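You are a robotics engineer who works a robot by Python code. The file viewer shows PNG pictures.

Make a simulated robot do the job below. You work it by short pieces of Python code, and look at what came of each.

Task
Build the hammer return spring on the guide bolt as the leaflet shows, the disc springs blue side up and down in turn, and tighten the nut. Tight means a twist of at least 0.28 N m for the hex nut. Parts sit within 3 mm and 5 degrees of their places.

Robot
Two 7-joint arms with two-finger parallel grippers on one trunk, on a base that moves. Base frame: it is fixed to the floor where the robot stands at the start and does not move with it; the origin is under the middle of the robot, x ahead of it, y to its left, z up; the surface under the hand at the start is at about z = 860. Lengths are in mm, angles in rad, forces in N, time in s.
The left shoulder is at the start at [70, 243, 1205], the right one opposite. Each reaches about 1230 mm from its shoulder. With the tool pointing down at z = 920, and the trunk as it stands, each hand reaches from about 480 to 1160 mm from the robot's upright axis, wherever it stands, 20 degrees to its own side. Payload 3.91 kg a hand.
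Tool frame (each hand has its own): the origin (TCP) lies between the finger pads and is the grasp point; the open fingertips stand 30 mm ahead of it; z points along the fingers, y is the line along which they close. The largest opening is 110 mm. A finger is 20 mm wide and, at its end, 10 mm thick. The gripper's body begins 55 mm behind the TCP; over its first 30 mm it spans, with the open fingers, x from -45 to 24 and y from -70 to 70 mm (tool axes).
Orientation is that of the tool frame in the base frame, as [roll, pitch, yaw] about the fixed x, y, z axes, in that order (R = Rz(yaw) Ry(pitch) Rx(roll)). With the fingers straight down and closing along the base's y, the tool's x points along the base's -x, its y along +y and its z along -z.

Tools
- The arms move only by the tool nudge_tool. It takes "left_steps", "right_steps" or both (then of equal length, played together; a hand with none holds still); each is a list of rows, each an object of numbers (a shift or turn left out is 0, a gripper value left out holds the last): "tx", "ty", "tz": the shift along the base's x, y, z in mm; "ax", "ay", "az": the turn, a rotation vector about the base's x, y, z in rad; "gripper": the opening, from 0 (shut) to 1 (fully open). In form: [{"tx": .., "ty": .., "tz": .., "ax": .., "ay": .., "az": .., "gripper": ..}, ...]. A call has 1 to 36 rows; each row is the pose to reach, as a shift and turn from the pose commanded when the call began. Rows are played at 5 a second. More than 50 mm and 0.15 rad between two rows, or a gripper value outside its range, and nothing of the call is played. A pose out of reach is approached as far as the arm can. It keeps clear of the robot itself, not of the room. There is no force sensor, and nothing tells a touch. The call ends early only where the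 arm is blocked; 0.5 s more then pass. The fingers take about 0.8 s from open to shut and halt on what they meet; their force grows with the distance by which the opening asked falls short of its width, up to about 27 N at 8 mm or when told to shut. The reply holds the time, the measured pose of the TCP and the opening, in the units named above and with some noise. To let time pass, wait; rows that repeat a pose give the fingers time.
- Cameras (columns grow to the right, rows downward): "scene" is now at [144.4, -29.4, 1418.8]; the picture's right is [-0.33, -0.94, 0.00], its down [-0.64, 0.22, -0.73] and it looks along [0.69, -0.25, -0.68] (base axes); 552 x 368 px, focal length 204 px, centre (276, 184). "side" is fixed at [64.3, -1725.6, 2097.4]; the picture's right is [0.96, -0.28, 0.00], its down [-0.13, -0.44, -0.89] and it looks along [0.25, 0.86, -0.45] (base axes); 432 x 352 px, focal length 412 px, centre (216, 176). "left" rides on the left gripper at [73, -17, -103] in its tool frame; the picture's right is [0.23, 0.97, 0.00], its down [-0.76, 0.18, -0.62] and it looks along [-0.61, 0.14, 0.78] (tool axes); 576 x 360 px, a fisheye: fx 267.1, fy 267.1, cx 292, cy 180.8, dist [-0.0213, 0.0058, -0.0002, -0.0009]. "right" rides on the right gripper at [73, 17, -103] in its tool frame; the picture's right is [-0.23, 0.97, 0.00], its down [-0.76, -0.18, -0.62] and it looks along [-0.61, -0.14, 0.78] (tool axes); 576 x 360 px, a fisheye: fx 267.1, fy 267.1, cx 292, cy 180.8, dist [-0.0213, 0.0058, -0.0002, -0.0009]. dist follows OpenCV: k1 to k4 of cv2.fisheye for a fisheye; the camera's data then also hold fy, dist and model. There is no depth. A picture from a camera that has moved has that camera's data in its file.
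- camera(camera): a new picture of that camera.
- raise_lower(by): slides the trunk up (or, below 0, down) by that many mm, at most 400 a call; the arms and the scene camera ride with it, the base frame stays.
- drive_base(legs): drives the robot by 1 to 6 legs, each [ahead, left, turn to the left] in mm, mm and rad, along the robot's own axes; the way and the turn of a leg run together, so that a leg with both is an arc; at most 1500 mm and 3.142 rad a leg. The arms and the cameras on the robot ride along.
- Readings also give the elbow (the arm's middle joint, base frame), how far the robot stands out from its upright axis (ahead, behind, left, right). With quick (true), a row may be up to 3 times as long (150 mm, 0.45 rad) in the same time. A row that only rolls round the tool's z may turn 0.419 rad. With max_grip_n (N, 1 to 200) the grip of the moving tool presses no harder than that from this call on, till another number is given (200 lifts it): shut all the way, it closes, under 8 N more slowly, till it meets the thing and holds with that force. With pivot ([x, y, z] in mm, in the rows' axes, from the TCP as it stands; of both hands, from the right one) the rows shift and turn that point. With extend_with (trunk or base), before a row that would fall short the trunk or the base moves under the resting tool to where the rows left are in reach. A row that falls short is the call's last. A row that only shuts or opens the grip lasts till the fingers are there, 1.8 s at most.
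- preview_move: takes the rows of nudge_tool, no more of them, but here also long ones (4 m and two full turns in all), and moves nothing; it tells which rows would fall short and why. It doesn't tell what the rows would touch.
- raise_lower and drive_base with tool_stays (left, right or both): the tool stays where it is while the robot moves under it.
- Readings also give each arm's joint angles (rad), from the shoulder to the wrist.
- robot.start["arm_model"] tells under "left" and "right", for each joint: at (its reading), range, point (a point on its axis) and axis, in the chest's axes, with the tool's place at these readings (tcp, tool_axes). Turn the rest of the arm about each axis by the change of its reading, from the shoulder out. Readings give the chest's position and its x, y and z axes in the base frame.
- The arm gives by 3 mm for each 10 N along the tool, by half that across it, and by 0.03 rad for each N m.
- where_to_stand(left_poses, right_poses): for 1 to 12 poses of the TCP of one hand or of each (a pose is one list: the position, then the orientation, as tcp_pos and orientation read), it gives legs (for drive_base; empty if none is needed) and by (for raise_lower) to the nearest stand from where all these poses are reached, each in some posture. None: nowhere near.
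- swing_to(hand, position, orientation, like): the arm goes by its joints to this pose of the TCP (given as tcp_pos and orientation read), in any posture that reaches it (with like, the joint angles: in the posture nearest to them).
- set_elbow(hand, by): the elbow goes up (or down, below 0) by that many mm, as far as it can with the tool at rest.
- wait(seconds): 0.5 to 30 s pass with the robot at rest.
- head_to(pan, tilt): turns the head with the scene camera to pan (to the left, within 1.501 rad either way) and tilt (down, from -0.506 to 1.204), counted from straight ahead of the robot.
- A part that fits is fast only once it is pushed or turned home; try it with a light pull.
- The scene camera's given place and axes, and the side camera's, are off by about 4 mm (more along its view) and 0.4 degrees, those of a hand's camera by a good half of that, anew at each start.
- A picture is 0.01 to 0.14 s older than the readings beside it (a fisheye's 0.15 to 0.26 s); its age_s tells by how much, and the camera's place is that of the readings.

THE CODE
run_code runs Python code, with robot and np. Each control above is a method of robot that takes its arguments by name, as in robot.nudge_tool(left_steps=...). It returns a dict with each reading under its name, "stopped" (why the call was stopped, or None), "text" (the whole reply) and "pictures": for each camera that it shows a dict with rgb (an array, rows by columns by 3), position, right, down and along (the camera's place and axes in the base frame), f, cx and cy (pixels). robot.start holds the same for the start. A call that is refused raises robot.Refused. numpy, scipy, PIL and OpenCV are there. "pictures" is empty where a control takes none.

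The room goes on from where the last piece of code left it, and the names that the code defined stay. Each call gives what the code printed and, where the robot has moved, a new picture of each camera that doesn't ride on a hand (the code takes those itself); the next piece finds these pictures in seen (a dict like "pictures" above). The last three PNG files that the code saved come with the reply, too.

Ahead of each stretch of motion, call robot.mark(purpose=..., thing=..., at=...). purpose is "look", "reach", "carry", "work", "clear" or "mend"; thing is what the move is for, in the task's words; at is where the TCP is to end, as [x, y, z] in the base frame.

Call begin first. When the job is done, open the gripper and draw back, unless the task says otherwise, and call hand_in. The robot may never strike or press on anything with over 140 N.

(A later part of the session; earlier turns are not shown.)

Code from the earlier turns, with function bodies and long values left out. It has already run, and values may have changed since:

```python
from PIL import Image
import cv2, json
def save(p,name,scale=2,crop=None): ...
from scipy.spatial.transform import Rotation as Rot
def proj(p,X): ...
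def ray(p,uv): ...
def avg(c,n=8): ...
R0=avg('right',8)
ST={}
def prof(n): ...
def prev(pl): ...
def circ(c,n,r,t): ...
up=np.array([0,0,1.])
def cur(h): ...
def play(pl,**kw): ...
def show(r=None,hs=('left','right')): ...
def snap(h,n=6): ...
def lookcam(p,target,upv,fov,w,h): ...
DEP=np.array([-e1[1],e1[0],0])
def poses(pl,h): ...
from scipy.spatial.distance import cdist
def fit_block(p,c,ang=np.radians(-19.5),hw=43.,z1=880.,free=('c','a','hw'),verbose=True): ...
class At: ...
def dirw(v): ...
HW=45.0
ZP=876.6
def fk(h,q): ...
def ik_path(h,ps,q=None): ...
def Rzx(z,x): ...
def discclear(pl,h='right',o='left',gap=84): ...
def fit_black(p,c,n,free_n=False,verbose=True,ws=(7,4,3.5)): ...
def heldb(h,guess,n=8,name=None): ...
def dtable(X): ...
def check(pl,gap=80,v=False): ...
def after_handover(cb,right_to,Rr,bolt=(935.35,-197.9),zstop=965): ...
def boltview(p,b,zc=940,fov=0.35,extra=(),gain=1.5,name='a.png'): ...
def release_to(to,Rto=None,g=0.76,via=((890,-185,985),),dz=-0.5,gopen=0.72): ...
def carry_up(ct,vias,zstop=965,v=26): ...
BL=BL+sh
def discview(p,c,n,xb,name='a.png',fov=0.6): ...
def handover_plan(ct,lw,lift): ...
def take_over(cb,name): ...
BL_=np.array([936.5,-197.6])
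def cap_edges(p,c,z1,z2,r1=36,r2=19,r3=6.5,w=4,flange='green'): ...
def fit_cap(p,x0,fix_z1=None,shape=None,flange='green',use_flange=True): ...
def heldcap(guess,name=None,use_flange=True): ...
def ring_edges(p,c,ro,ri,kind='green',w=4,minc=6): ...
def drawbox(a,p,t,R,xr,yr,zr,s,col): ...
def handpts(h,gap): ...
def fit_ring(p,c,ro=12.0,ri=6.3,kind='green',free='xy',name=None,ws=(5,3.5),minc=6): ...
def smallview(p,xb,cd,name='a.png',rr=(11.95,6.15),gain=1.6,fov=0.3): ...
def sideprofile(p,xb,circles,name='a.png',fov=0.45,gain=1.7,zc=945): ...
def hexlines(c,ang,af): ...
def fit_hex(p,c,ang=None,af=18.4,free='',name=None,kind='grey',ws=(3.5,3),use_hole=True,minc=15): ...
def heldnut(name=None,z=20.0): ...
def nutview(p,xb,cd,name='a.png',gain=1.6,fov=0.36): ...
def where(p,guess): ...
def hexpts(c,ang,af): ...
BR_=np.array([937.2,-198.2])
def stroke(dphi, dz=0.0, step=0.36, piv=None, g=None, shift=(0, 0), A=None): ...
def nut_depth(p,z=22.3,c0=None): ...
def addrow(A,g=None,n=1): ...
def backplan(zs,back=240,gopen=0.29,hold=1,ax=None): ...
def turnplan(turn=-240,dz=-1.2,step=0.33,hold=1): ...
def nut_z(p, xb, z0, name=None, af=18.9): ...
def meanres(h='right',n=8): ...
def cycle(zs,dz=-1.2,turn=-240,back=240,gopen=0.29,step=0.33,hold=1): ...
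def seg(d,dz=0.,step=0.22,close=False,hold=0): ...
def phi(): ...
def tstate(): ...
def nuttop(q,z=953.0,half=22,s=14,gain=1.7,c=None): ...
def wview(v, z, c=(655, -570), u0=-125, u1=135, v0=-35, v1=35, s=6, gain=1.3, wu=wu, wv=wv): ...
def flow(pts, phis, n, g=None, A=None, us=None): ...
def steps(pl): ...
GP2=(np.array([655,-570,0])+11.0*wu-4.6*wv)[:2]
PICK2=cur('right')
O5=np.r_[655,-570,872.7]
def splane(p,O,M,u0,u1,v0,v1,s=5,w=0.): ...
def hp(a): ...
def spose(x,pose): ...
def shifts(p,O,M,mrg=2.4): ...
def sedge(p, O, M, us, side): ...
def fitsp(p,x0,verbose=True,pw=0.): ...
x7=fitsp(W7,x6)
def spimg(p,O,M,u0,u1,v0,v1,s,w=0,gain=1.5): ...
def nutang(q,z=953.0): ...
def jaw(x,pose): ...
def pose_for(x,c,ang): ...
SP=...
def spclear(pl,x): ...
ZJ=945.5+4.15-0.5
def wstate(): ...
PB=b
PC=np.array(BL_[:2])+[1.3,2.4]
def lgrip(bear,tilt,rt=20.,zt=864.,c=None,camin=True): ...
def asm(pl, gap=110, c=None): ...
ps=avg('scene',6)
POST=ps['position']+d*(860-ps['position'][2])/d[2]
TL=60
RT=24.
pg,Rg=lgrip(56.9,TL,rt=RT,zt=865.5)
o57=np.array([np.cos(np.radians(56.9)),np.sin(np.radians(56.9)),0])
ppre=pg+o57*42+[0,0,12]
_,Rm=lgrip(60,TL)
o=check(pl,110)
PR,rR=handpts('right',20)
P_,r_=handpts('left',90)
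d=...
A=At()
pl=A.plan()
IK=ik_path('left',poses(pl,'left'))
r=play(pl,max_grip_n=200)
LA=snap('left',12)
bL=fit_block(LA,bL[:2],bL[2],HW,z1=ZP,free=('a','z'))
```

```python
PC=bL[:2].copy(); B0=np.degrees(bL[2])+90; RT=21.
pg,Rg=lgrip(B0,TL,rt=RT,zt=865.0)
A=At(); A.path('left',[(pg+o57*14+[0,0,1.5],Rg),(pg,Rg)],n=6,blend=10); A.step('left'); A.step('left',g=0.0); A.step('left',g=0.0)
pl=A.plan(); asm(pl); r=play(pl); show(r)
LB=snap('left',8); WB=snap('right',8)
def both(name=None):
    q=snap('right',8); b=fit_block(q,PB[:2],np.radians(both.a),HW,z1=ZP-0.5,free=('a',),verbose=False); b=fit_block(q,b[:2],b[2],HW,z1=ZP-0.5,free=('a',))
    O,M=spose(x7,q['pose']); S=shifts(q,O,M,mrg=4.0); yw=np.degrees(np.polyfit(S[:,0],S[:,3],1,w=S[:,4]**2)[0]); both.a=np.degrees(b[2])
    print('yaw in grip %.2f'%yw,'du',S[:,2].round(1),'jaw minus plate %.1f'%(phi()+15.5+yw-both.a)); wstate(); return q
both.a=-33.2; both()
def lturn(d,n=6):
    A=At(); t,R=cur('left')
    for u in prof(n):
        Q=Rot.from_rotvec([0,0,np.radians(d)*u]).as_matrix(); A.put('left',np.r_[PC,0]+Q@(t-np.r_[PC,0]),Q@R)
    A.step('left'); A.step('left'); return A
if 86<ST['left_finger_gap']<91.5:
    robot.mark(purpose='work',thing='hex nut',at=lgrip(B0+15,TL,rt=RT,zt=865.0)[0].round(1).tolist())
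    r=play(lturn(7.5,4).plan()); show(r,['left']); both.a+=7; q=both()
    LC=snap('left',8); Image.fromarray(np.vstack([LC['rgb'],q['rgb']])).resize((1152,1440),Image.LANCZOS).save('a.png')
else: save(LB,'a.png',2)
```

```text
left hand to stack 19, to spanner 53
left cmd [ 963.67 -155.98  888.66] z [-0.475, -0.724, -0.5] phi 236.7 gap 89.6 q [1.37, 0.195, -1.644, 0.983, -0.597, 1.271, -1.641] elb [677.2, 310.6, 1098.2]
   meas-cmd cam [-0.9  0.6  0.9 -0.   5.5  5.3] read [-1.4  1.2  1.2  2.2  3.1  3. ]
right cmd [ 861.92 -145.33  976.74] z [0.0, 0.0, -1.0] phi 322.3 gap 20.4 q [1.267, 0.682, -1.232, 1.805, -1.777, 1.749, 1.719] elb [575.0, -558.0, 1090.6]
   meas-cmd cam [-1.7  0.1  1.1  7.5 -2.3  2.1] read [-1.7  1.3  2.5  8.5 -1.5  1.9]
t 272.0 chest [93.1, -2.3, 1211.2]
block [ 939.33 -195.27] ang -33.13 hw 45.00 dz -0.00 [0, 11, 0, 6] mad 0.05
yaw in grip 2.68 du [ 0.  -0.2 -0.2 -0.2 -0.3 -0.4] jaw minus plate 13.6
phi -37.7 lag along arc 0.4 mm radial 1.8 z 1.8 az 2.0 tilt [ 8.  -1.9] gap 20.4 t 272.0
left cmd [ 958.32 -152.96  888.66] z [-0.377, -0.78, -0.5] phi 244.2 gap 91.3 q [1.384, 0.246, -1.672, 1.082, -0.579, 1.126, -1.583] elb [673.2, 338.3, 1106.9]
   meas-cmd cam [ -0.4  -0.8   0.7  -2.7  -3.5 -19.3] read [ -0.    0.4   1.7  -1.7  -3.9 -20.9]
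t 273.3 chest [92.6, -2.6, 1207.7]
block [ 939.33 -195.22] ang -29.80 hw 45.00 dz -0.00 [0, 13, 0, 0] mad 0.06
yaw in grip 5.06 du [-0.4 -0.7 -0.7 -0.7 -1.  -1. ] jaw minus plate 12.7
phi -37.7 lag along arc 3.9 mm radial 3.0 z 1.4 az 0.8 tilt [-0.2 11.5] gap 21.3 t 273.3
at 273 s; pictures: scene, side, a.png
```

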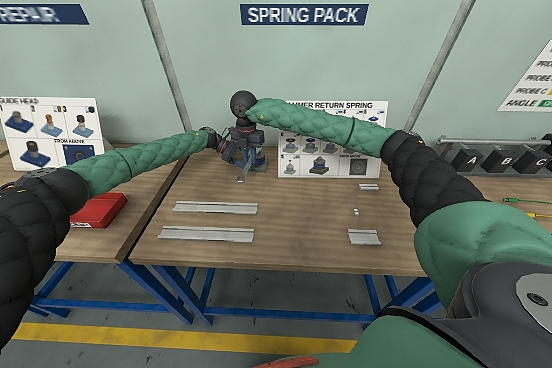

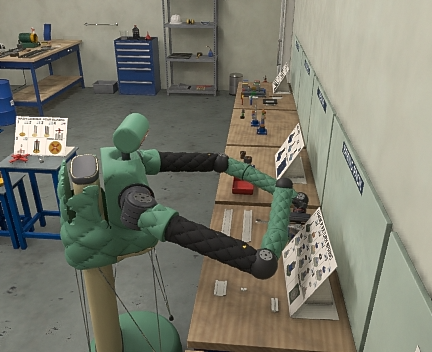

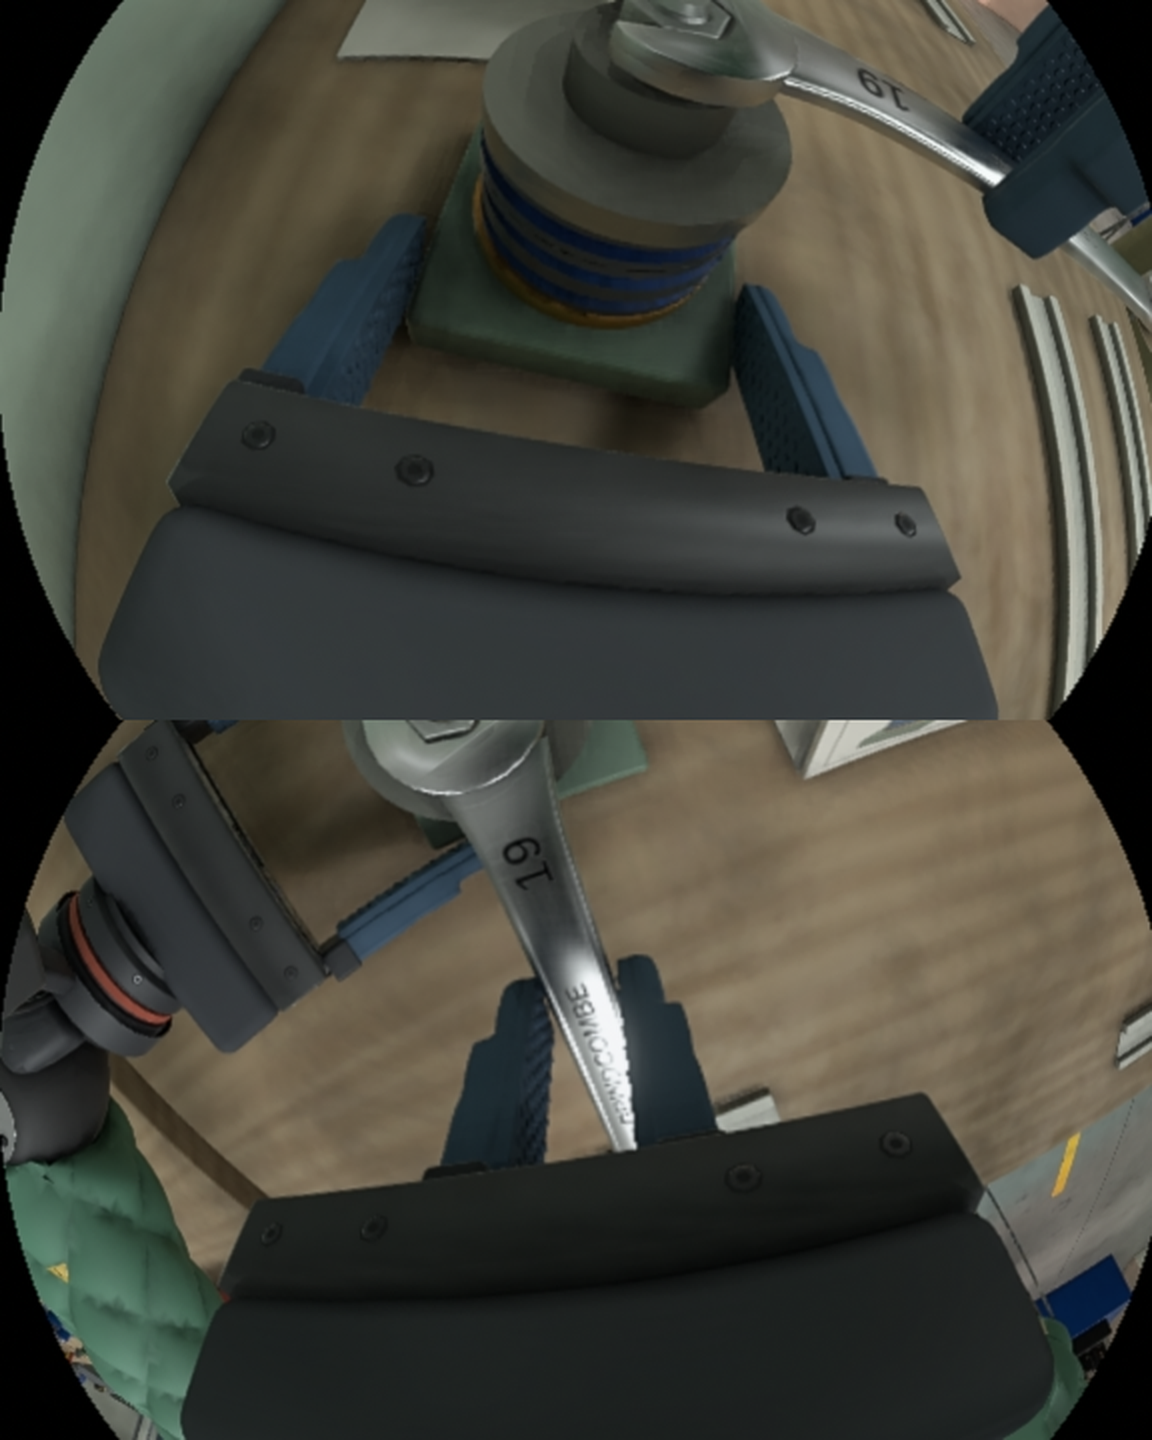

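```python
for L_,a in((LB,-33.2),(LC,-29)):
    b=fit_block(L_,PC,np.radians(a),HW,z1=ZP-0.6,free=('a',),verbose=False); b=fit_block(L_,b[:2],b[2],HW,z1=ZP-0.6,free=('a',))
WC=q
def fitsp2(p,x0):
    # planar pose (x, y, yaw) from the lettering only
    x=np.array(x0,float)
    for it in range(3):
        O,M=spose(x,p['pose']); S=shifts(p,O,M,mrg=4.0 if it==0 else 2.0); k=np.polyfit(S[:,0],S[:,3],1,w=S[:,4]**2); du=np.average(S[:,2]+k[0]*S[:,1],weights=S[:,4]**2)
        Ml=Rot.from_rotvec(x[3:6]).as_matrix()@np.diag([1,-1,-1.]); x[:3]+=Ml@[du,k[1],0]; x[5]-=k[0]
    print('origin in tool',x[:3].round(2),'yaw %.2f'%np.degrees(x[5]),'du',S[:,2].round(2),'dv',S[:,3].round(2),'ncc',S[:,4].round(2)); return x
x0=x7.copy(); x0[5]-=np.radians(5); x0[1]+=0.9
xC=fitsp2(WC,x0); print(jaw(xC,cur('right')))
O,M=spose(xC,WC['pose']); a=spimg(WC,O,M,60,115,-30,30,14,w=1,gain=1.3)
V_=lookcam(LC,[PC[0],PC[1],935],[0,0,1],0.8,840,840)
Image.fromarray(np.hstack([a,np.clip(V_['rgb']*1.6,0,255).astype(np.uint8)])).save('a.png')
```

```text
block [ 937.89 -195.26] ang -33.26 hw 45.00 dz 0.00 [8, 8, 0, 0] mad 0.13
block [ 935.98 -194.26] ang -28.96 hw 45.00 dz 0.00 [0, 3, 0, 0] mad 0.02
origin in tool [-11.48  -3.65  25.02] yaw -5.85 du [ 0.39  0.14  0.1   0.04 -0.1  -0.1 ] dv [-0.83  0.06  0.   -0.04 -0.02  0.02] ncc [0.28 0.64 0.82 0.89 0.96 0.97]
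(array([ 939.71, -190.76,  949.05]), np.float64(-17.04175063160177))
at 273 s; pictures: a.png
```

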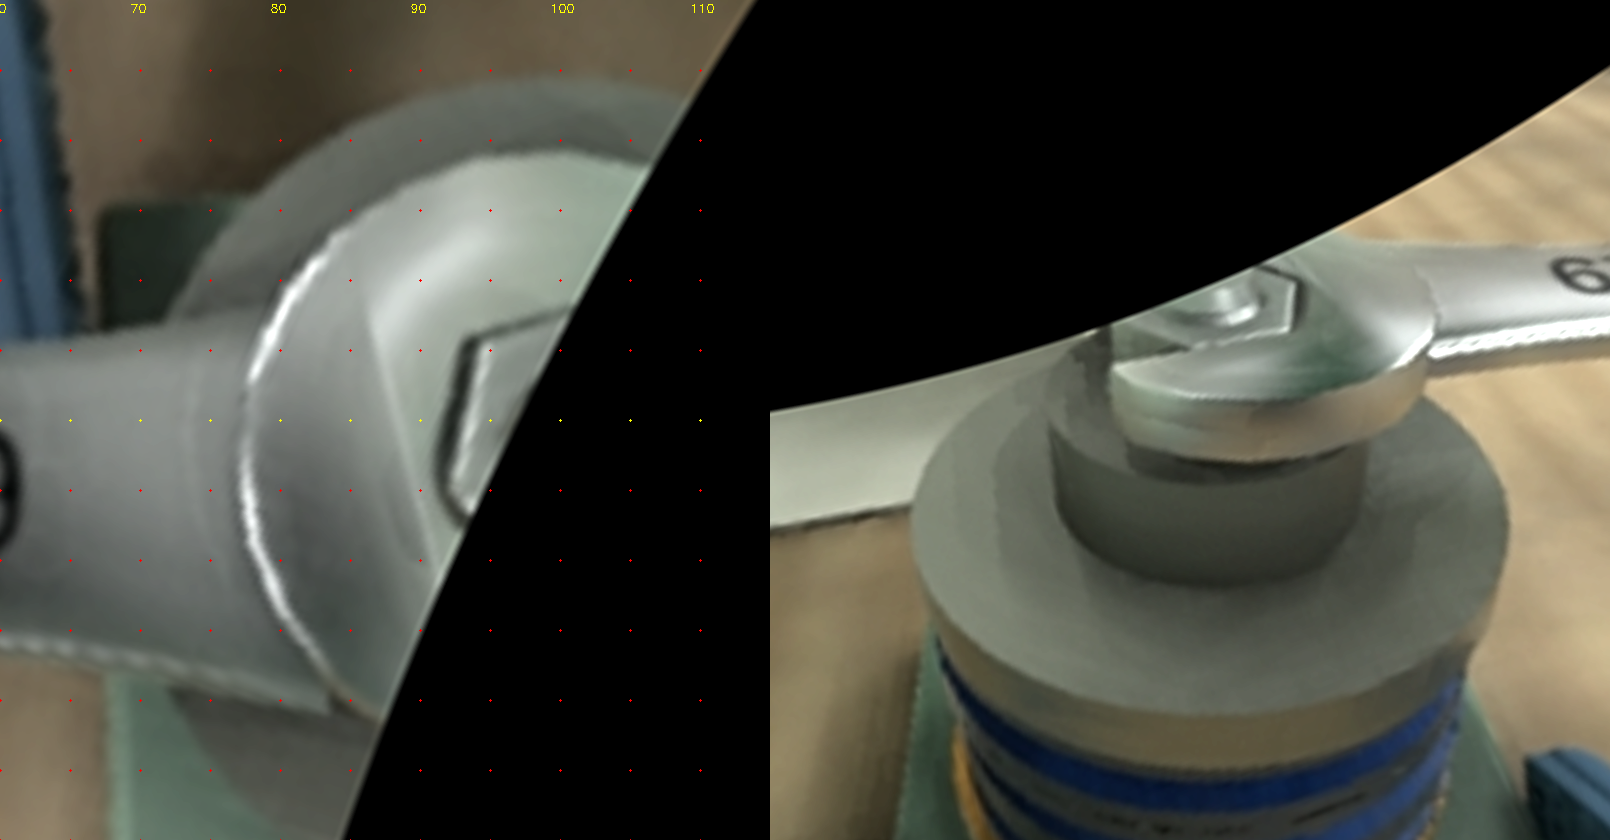

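```python
x9=x7.copy(); x9[0]-=0.7
BN=np.array([937.7,-194.0]); JAW=-14.0; nd=np.array([np.cos(np.radians(JAW)),np.sin(np.radians(JAW)),0])
P3,ph3=pose_for(x9,np.r_[BN,ZJ]-1.3*nd,JAW); print(P3,ph3,cur('right')[0],phi())
P3[2]=cur('right')[0][2]
robot.mark(purpose='clear',thing='hex nut',at=(P3-28*nd).round(1).tolist())
A=flow([P3],[ph3-phi()],4,0.0); addrow(A,None,2); pl=A.plan(); steps(pl)
r=play(pl); show(r); PIV=BN; wstate()
WD=snap('right',8); LD=snap('left',8)
x0=x9.copy(); x0[5]-=np.radians(1.5); x0[1]+=0.3
xD=fitsp2(WD,x0); print(jaw(xD,cur('right')))
b=fit_block(WD,BN,np.radians(-28.5),HW,z1=ZP-0.5,free=('a',),verbose=False); b=fit_block(WD,b[:2],b[2],HW,z1=ZP-0.5,free=('a',))
O,M=spose(xD,WD['pose']); a=spimg(WD,O,M,60,115,-30,30,14,w=1,gain=1.3)
V_=lookcam(LD,[PC[0],PC[1],935],[0,0,1],0.8,840,840)
Image.fromarray(np.hstack([a,np.clip(V_['rgb']*1.6,0,255).astype(np.uint8)])).save('a.png')
```

```text
[ 856.27 -152.55  976.84] -29.496140315423908 [ 861.92 -145.33  976.74] -37.69614031542392
6 rows, max step 3.4 mm 0.053 rad
left cmd [ 958.32 -152.96  888.66] z [-0.377, -0.78, -0.5] phi 244.2 gap 89.9 q [1.388, 0.255, -1.676, 1.096, -0.581, 1.114, -1.569] elb [670.5, 341.1, 1108.7]
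   meas-cmd cam [ -1.9   2.6   0.5   4.1   0.3 -10.3] read [-1.4  2.   1.5  3.2 -0.7 -9.7]
right cmd [ 856.27 -152.55  976.74] z [0.0, 0.0, -1.0] phi 330.5 gap 19.8 q [1.274, 0.698, -1.237, 1.819, -1.766, 1.754, 1.581] elb [569.4, -561.7, 1090.5]
   meas-cmd cam [-1.6  0.5  0.8  1.3  3.8 -1.8] read [-2.1  0.2  0.7  2.4  5.5 -0.2]
t 274.6 chest [94.2, -1.6, 1208.3]
phi -29.5 lag along arc 0.5 mm radial 1.8 z 0.8 az -1.0 tilt [1.9 4.7] gap 19.8 t 274.6
origin in tool [-11.57  -4.44  25.02] yaw -1.67 du [-0.12 -0.14  0.08  0.06 -0.01 -0.03] dv [ 0.49  0.09  0.01 -0.03  0.01  0.  ] ncc [0.26 0.5  0.64 0.87 0.97 0.97]
(array([ 936.69, -192.26,  949.05]), np.float64(-13.027151641140028))
block [ 938.76 -192.42] ang -26.46 hw 45.00 dz -0.00 [0, 11, 0, 6] mad 0.05
at 275 s; pictures: scene, side, a.png
```

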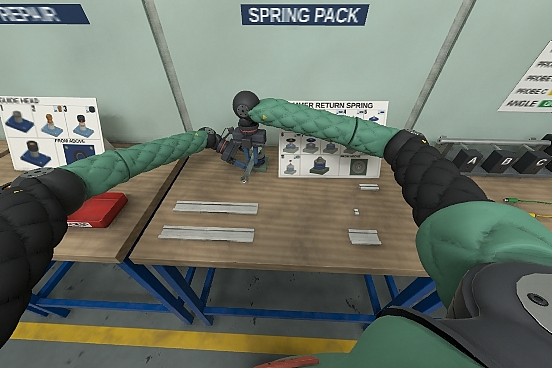

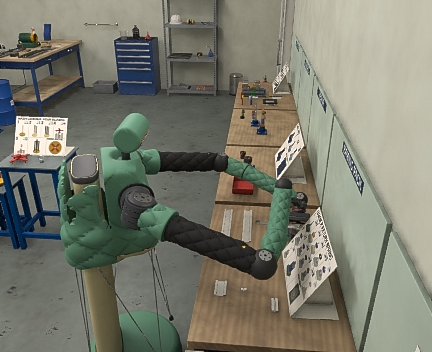

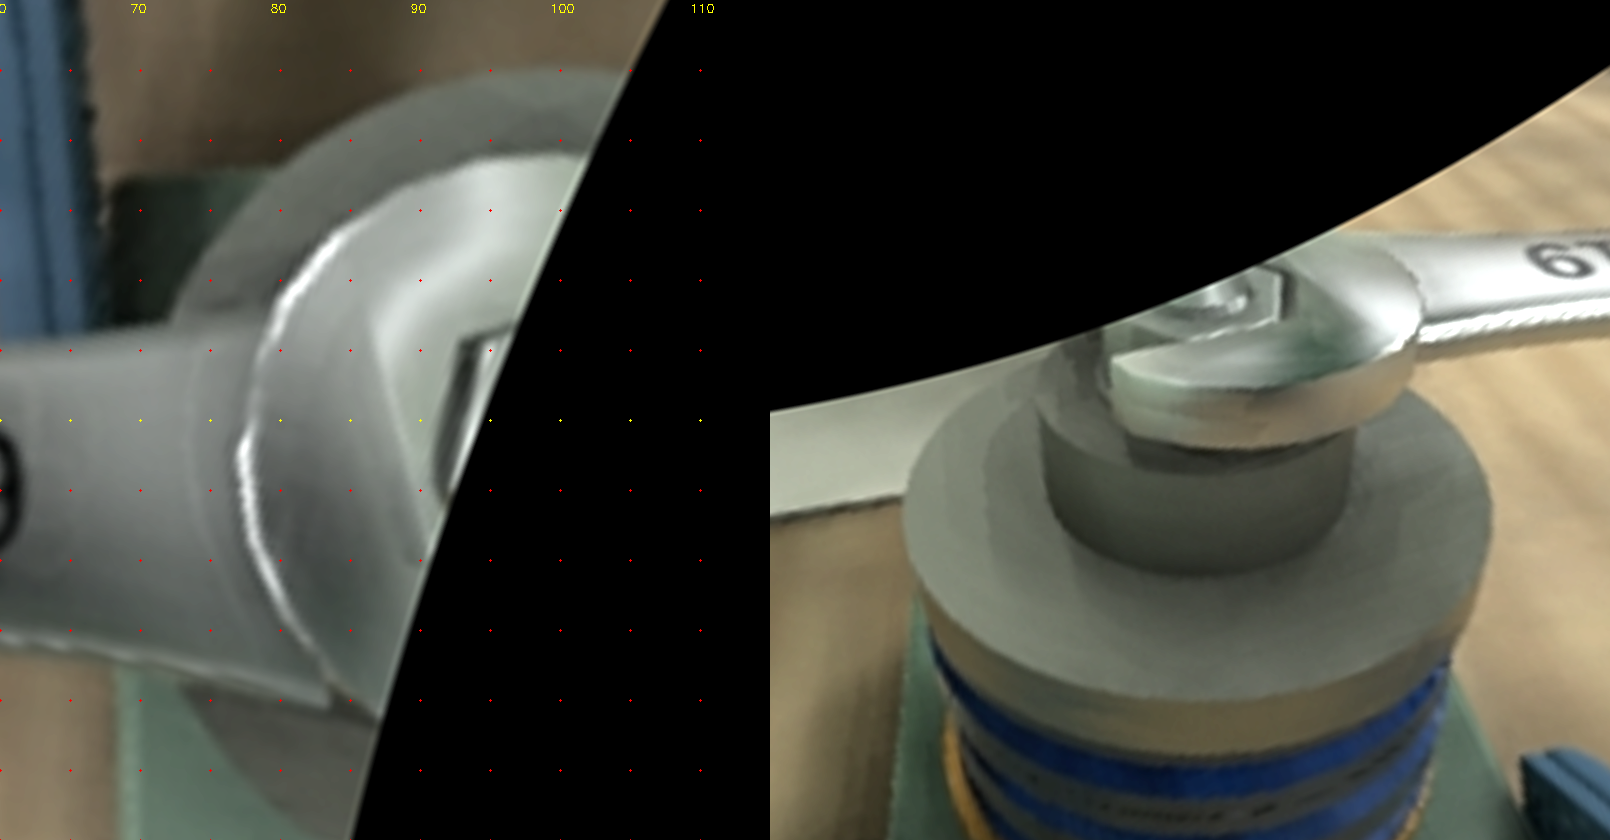

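```python
nd=np.array([np.cos(np.radians(-12.5)),np.sin(np.radians(-12.5)),0]); t,R=cur('right')
PH0=np.degrees(np.arctan2(PICK2[1][1,0],PICK2[1][0,0])); tot=PH0-phi(); print(tot)
A=At()
flow([t-12*nd+[-0.3,-0.7,0.3],t-32*nd+[-0.3,-0.7,2],[765,-150,992],[668,-265,1000],[622,-470,990],[640,-572,950],[GP2[0],GP2[1],912]],np.r_[0.7,0.7,tot*np.array([0.03,0.3,0.75,0.98,1.0])],31,0.0,A,us=[0.075,0.15,0.27,0.48,0.72,0.88,1.0]); addrow(A,None,3)
tl,Rl=cur('left'); PCn=np.array([937.7,-192.0]); A.hold('left',6)
for u in prof(5):
    Q=Rot.from_rotvec([0,0,np.radians(8.0)*u]).as_matrix(); A.put('left',np.r_[PCn,0]+Q@(tl-np.r_[PCn,0])+u*np.array([-1.2,-4.0,0]),Q@Rl)
A.step('left')
for _ in range(4): A.step('left',g=1.0)
t1,R1_=A.pose['left']; ob=-R1_[:,2]*[1,1,0]; ob/=np.linalg.norm(ob)
_,Rp=lgrip(84,60); pend=np.r_[936+175*np.cos(np.radians(84)),-197+175*np.sin(np.radians(84)),1005]
A.path('left',[(t1+ob*45+[0,0,22],R1_),(pend,Rp)],v=26,blend=25)
pl=A.plan(); steps(pl); prev(pl); o=check(pl,110); print('between',o[:,10].round()); asm(pl,c=PCn); spclear(pl,x9)
print([np.round([x['tx'],x['ty'],x['tz']],1).tolist() for x in pl['right_steps'][:10]]); print([x['gripper'] for x in pl['left_steps']])
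```

```text
-83.40385968457613
34 rows, max step 34.5 mm 0.106 rad
34 rows: every row is in reach
clear L leaf hand/arm 97/250 wall 82 table hand/arm 5/79 | R leaf 3/120 wall 158 table 22/165 | between 29
   left end q [ 1.54  0.58 -1.7   1.47 -0.59  0.82 -1.26] elbow [ 624.  506. 1189.] j7 range -1.56 -1.26 j4 max 1.47
   right end q [ 1.    1.57 -1.19  2.07 -1.67  1.4   2.48] elbow [ 187. -784. 1202.] j7 range 1.58 2.48 j4 max 2.31
between [ 29.  31.  33.  38.  45.  55.  69.  84.  98. 111. 125. 140. 156. 176. 194. 214. 239. 273. 314. 356. 356. 356. 356. 356. 356. 356. 356. 356. 356. 356. 356.
 356. 356. 356.]
left hand to stack 16, to spanner 52
spanner: leaflet [70, 69, 68, 66, 64, 61, 55, 53, 55, 57, 60, 71, 81, 88, 93, 98, 102, 104, 106, 107, 106, 103, 95, 85, 76, 69, 60, 51, 46, 43, 41, 41, 41, 41] 
 over bench min 19.0 to bolt axis min 4.0
[[-1.1, 0.1, 0.0], [-3.5, 0.4, 0.0], [-8.0, 1.2, 0.2], [-15.2, 2.7, 0.5], [-24.2, 5.4, 1.2], [-36.1, 6.2, 2.7], [-53.0, 5.5, 6.7], [-72.7, 4.3, 11.7], [-91.5, 2.5, 15.3], [-109.6, -4.6, 17.4]]
[0.0, 0.0, 0.0, 0.0, 0.0, 0.0, 0.0, 0.0, 0.0, 0.0, 0.0, 0.0, 1.0, 1.0, 1.0, 1.0, 1.0, 1.0, 1.0, 1.0, 1.0, 1.0, 1.0, 1.0, 1.0, 1.0, 1.0, 1.0, 1.0, 1.0, 1.0, 1.0, 1.0, 1.0]
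at 275 s; pictures: scene, side
```

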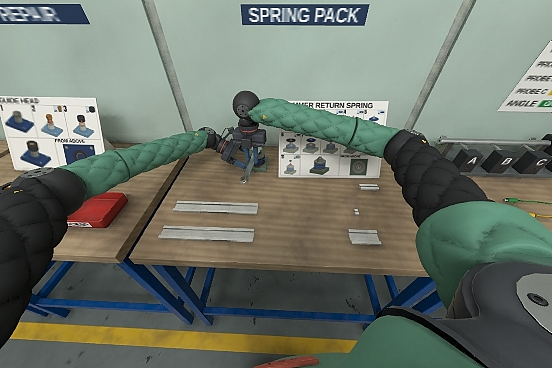

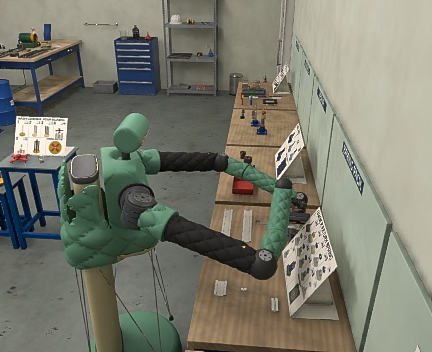

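```python
robot.mark(purpose='carry',thing='spanner',at=[646.6,-578.5,898.5])
r=play(pl); show(r)
WE=snap('right',10); LE=snap('left',16)
Image.fromarray(np.vstack([WE['rgb'],LE['rgb']])).resize((1152,1440),Image.LANCZOS).save('a.png')
xE=fitsp2(WE,x9); xE=fitsp(WE,xE); O,M=spose(xE,cur('right')); print('origin',O,'vs',O5,'dir %.2f'%np.degrees(np.arctan2(M[1,0],M[0,0])))
V_=lookcam(LE,[936,-197,915],[0,0,1],0.55,900,900); Image.fromarray(np.clip(V_['rgb']*1.5,0,255).astype(np.uint8)).save('b.png')
```

```text
left cmd [ 954.29  -22.96 1005.  ] z [-0.091, -0.861, -0.5] phi 264.0 gap 109.9 q [1.525, 0.576, -1.693, 1.466, -0.611, 0.817, -1.264] elb [620.9, 506.1, 1185.7]
   meas-cmd cam [-2.9  1.2  1.   4.   3.9  1.6] read [-2.   2.3  1.7  3.5  3.   2.8]
right cmd [ 646.61 -578.48  912.  ] z [0.0, 0.0, -1.0] phi 247.1 gap 19.6 q [0.942, 1.562, -1.143, 2.068, -1.677, 1.391, 2.487] elb [188.0, -786.8, 1202.2]
   meas-cmd cam [-1.7  1.5  3.1  1.3  1.6 -3.4] read [-1.9  1.   2.4  1.6 -1.3 -0.5]
t 282.2 chest [89.5, -3.6, 1210.3]
origin in tool [-11.29  -4.63  25.02] yaw -0.91 du [ 0.29  0.18  0.08 -0.03 -0.17 -0.17] dv [ 0.07  0.01 -0.03 -0.04  0.02  0.  ] ncc [0.74 0.84 0.94 0.91 0.98 0.98]
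origin in tool [-11.4   -4.69  25.23] pitch 0.44 yaw -0.82 deg ncc [0.75 0.85 0.94 0.91 0.98 0.98] mad 0.02
origin [ 655.37 -569.8   886.77] vs [ 655.  -570.   872.7] dir -112.08
at 282 s; pictures: scene, side, a.png, b.png
```

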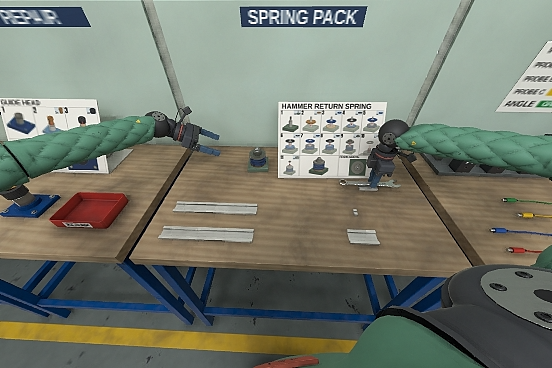

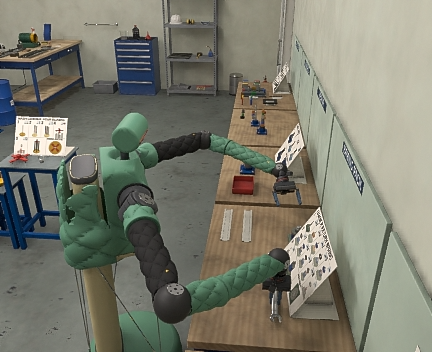

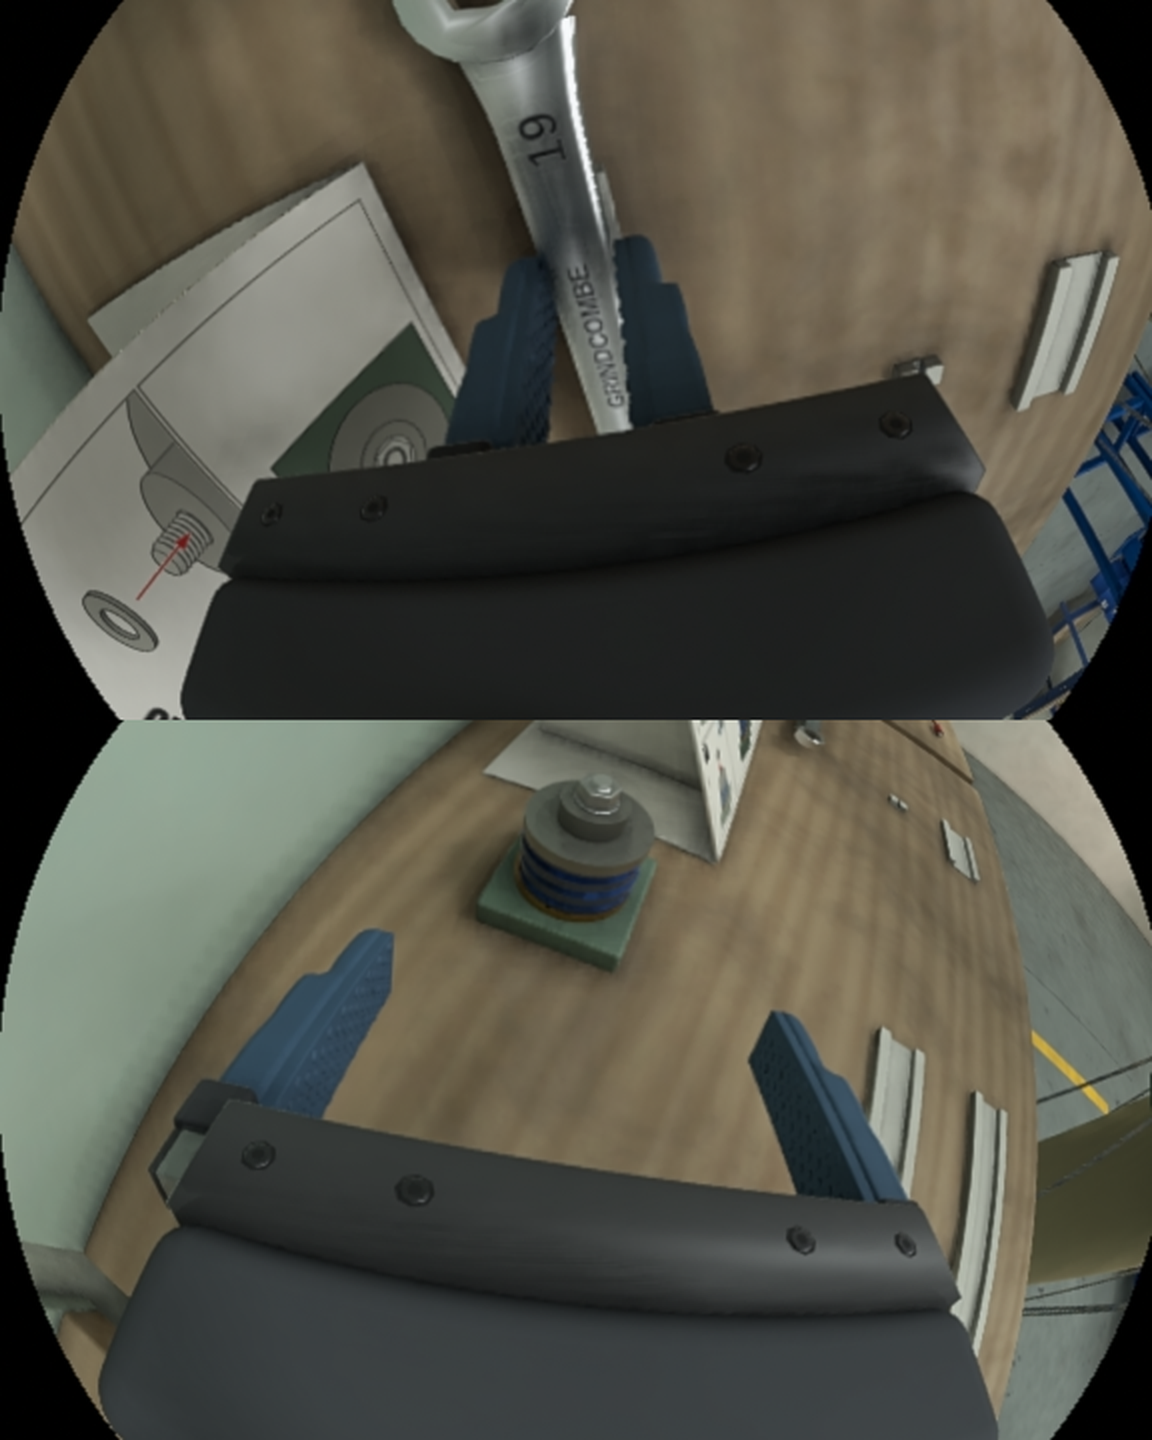

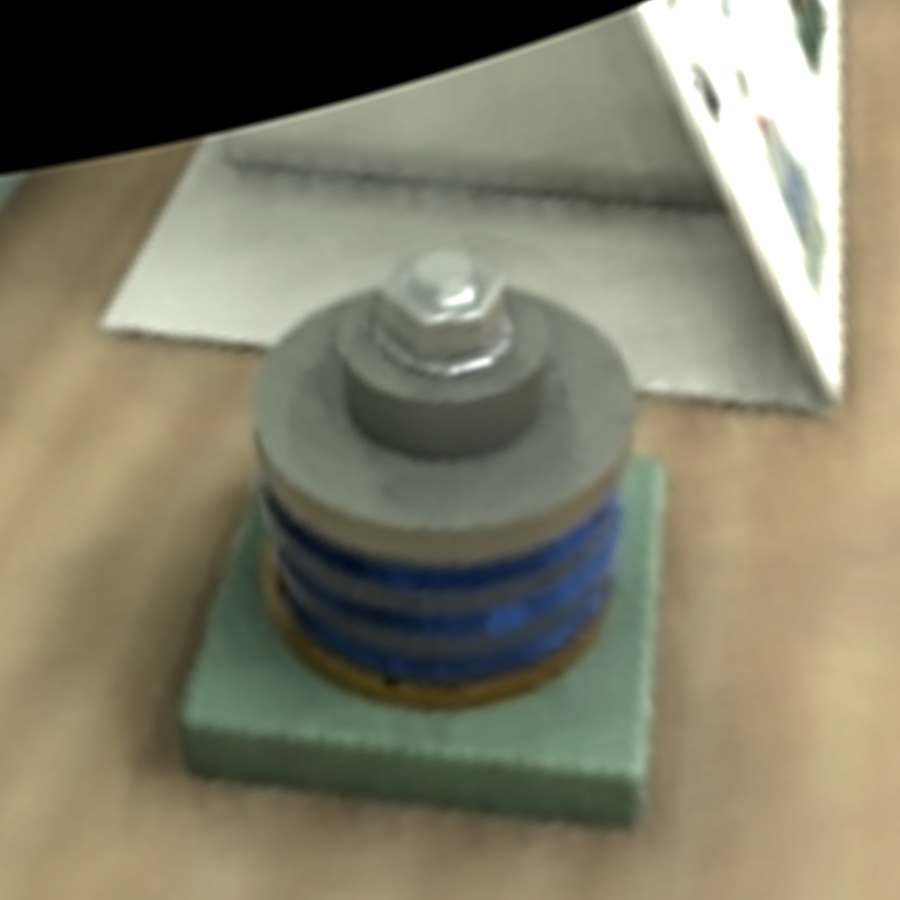

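```python
A=flow([[GP2[0]-0.2,GP2[1]-0.3,896.8]],[0],5,0.0); addrow(A,None,1)
r=play(A.plan()); show(r,['right'])
robot.mark(purpose='clear',thing='spanner',at=[590,-540,1020])
A=At(); addrow(A,0.33); flow([[GP2[0]-3,GP2[1]+1,935],[590,-545,1020]],[0,0],9,[0.33,0.6],A); addrow(A,None,1)
pl=A.plan(); steps(pl); check(pl,50)
r=play(pl); show(r,['right'])
WF=snap('right',10); save(WF,'a.png',2)
Image.fromarray(np.vstack([wview(WF,873),wview(R0,876)])).save('b.png')
b=fit_block(LE,[937,-196],np.radians(-19),HW,z1=ZP-0.6,free=('a',),verbose=False); b=fit_block(LE,b[:2],b[2],HW,z1=ZP-0.6,free=('a',))
```

```text
right cmd [ 646.41 -578.78  896.8 ] z [0.0, 0.0, -1.0] phi 247.1 gap 19.6 q [0.925, 1.557, -1.152, 2.061, -1.691, 1.367, 2.485] elb [191.7, -780.7, 1196.4]
   meas-cmd cam [-1.9  0.9  3.1  3.2 -1.4 -0.4] read [-2.1  2.1  3.   3.4  0.3 -0.5]
t 283.5 chest [89.0, -3.3, 1210.5]
11 rows, max step 24.5 mm 0.000 rad
clear L leaf hand/arm 222/384 wall 161 table hand/arm 121/195 | R leaf 23/117 wall 253 table 7/182 | between 356
   right end q [ 1.03  1.66 -1.04  2.23 -1.54  1.54  2.55] elbow [ 141. -786. 1235.] j7 range 2.48 2.55 j4 max 2.23
right cmd [ 590. -545. 1020.] z [0.0, 0.0, -1.0] phi 247.1 gap 65.7 q [1.04, 1.67, -1.045, 2.238, -1.536, 1.529, 2.552] elb [140.3, -783.7, 1235.2]
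   meas-cmd cam [-1.   0.8  1.2  4.6 -1.3  0.2] read [-1.7  1.9  1.3  6.2 -3.3 -3.5]
t 286.4 chest [88.8, -2.9, 1203.7]
block [ 937.28 -199.83] ang -18.37 hw 45.00 dz 0.00 [15, 30, 0, 2] mad 0.15
at 286 s; pictures: scene, side, a.png, b.png
```

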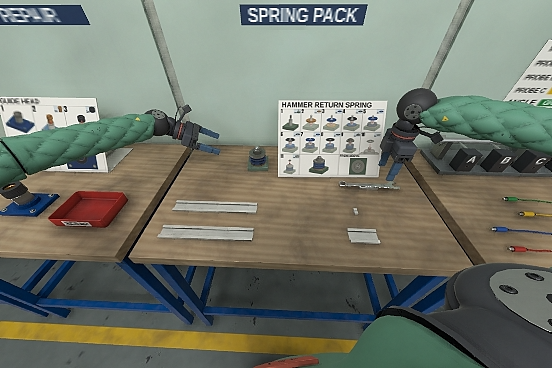

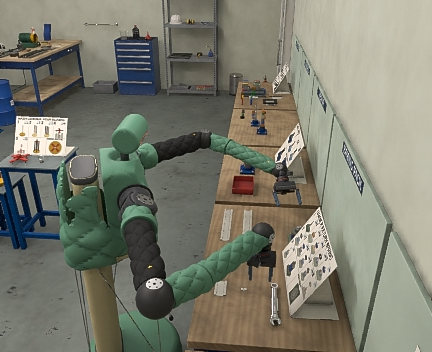

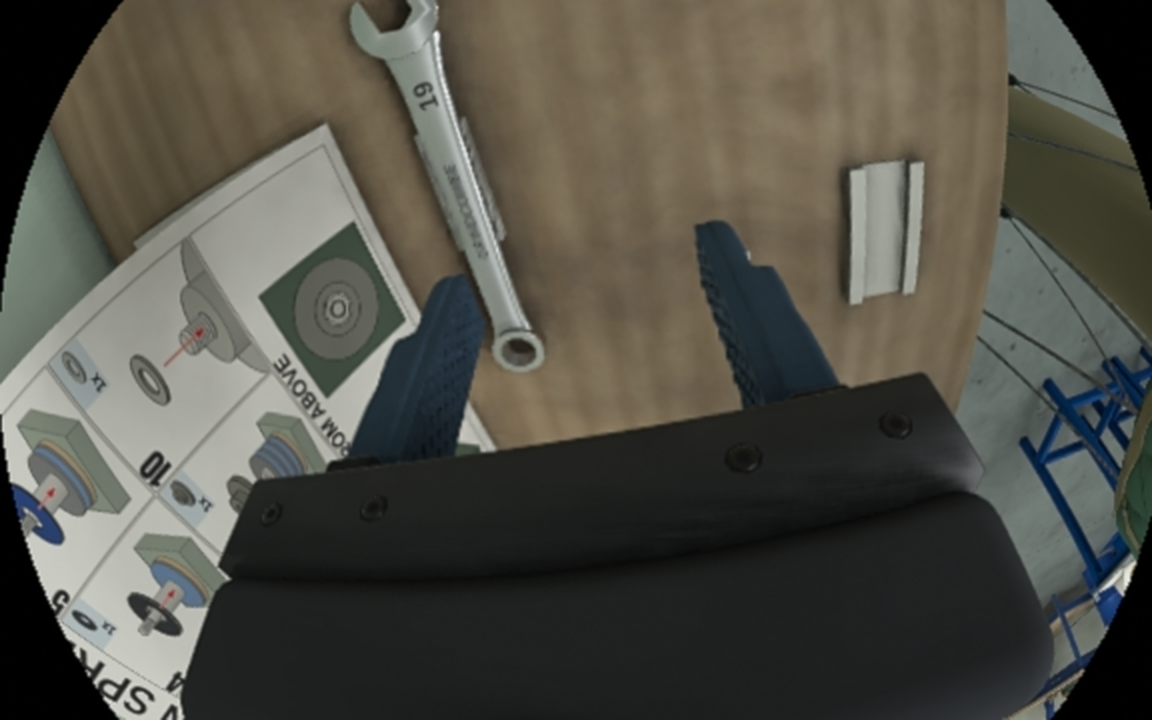

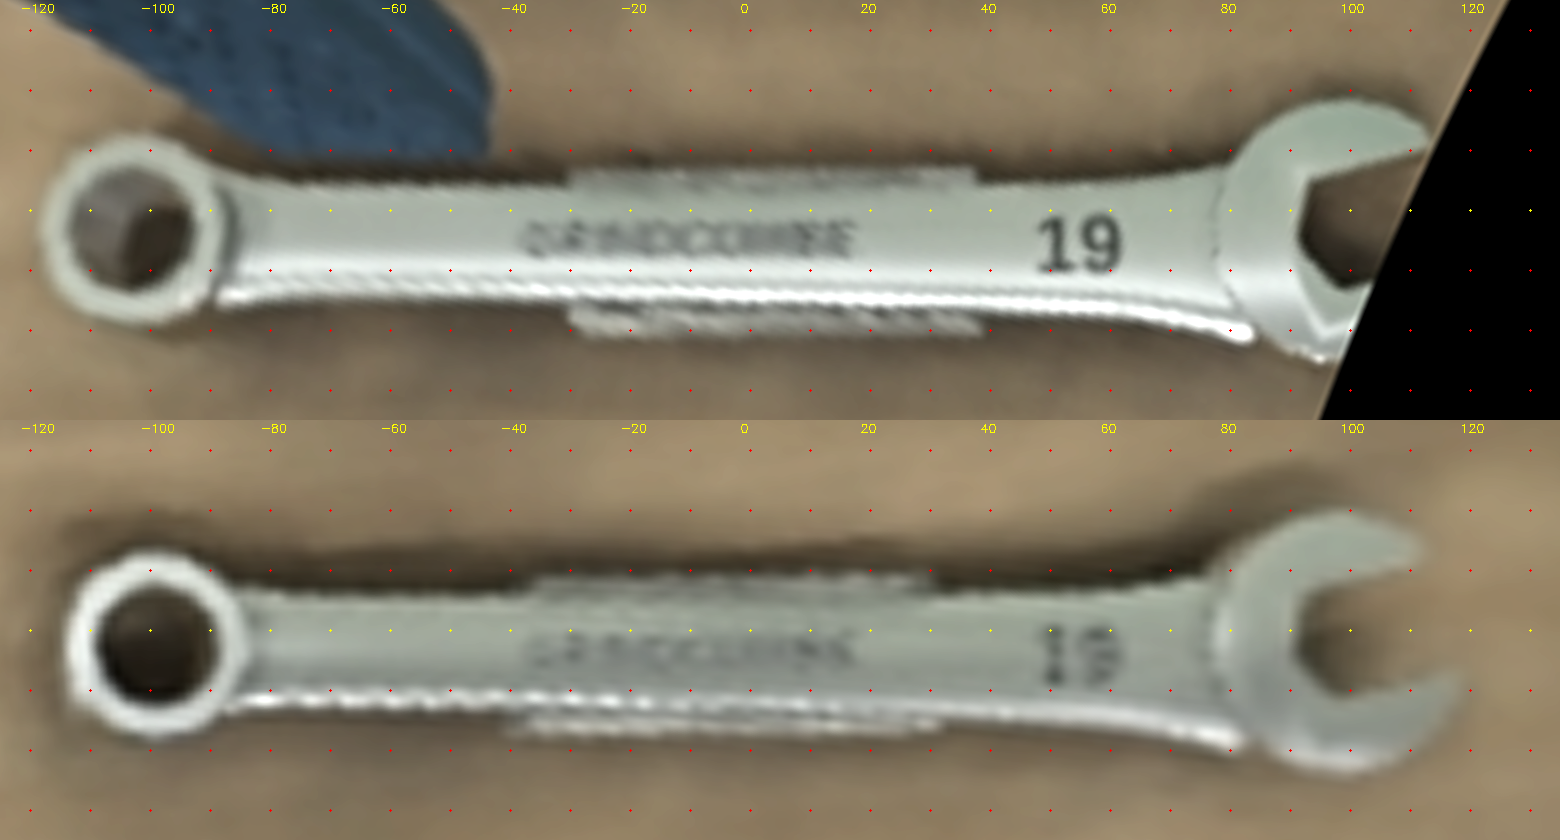

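```python
LF=snap('left',24)
b=fit_block(LF,[937,-199],np.radians(-18.4),HW,z1=ZP-0.6,free=('a',))
im=nuttop(LF,z=952.3,half=20,s=20,gain=1.4,c=b[:2]).copy()
V_=lookcam(LF,[b[0],b[1],915],[0,0,1],0.45,800,800); a=np.clip(V_['rgb']*1.5,0,255).astype(np.uint8).copy()
for z,r_,col in[(927.0,36.2,(255,0,0)),(940.8,19.1,(255,0,0)),(943.3,12,(255,255,0)),(956,4.85,(0,255,0))]:
    for u,v in proj(V_,circ([b[0],b[1],z-0.6],up,r_,np.linspace(0,2*np.pi,50))): cv2.circle(a,(int(round(u)),int(round(v))),1,col,-1)
for k in range(6):
    an=np.radians(-3.4+60*k); P_=10.95*np.array([np.cos(an),np.sin(an)]); cv2.circle(im,(int((20-P_[1])*20),int((20-P_[0])*20)),4,(255,0,0),-1)
Image.fromarray(np.hstack([a,im])).save('a.png')
```

```text
block [ 937.36 -198.89] ang -18.43 hw 45.00 dz 0.00 [12, 30, 1, 1] mad 0.09
at 286 s; pictures: a.png
```

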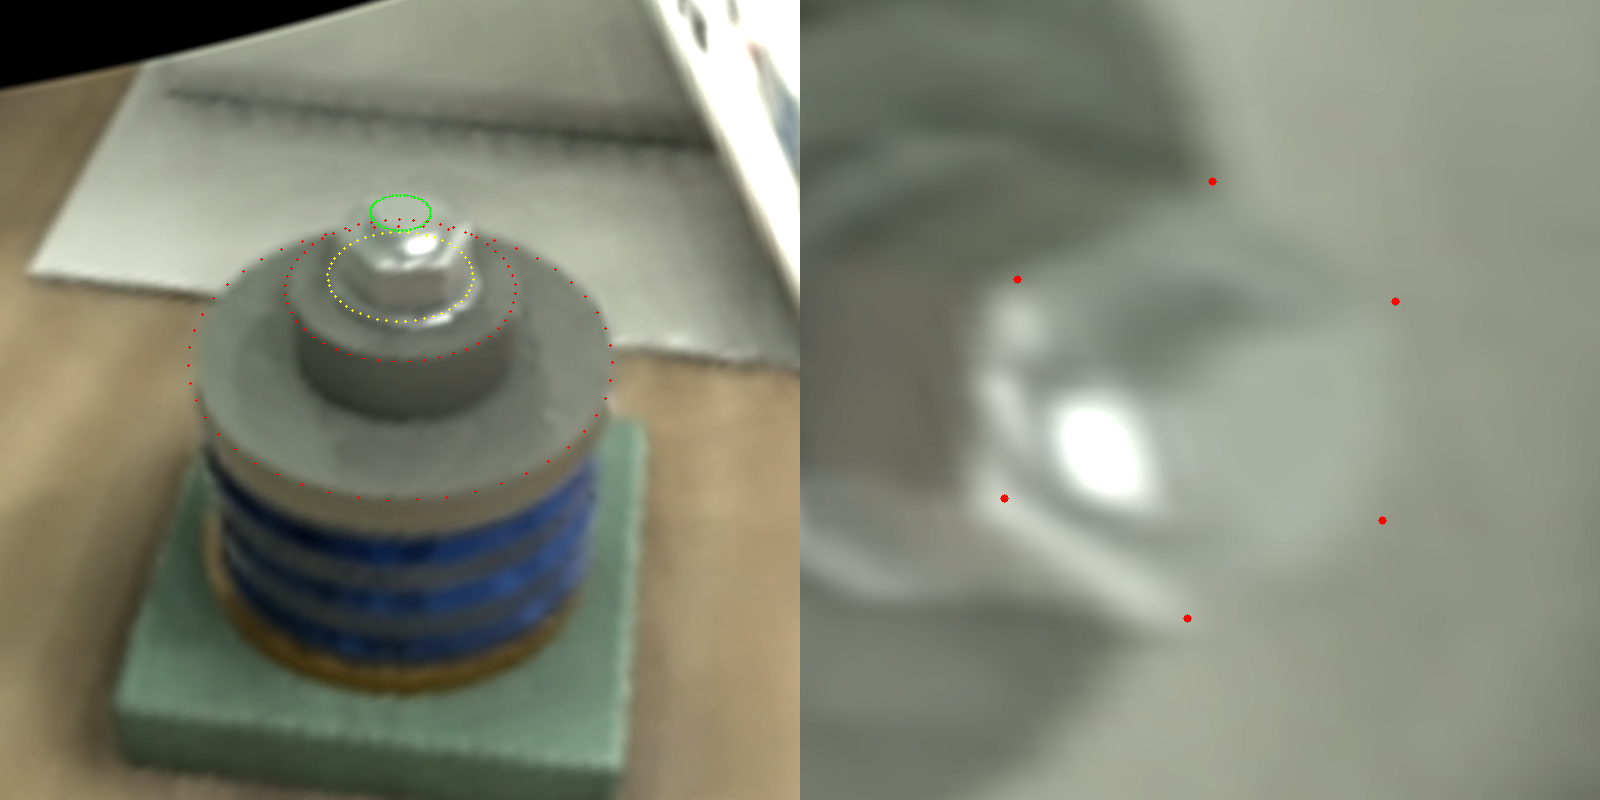

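Request:
hand_in()

```text
Handed in.
```

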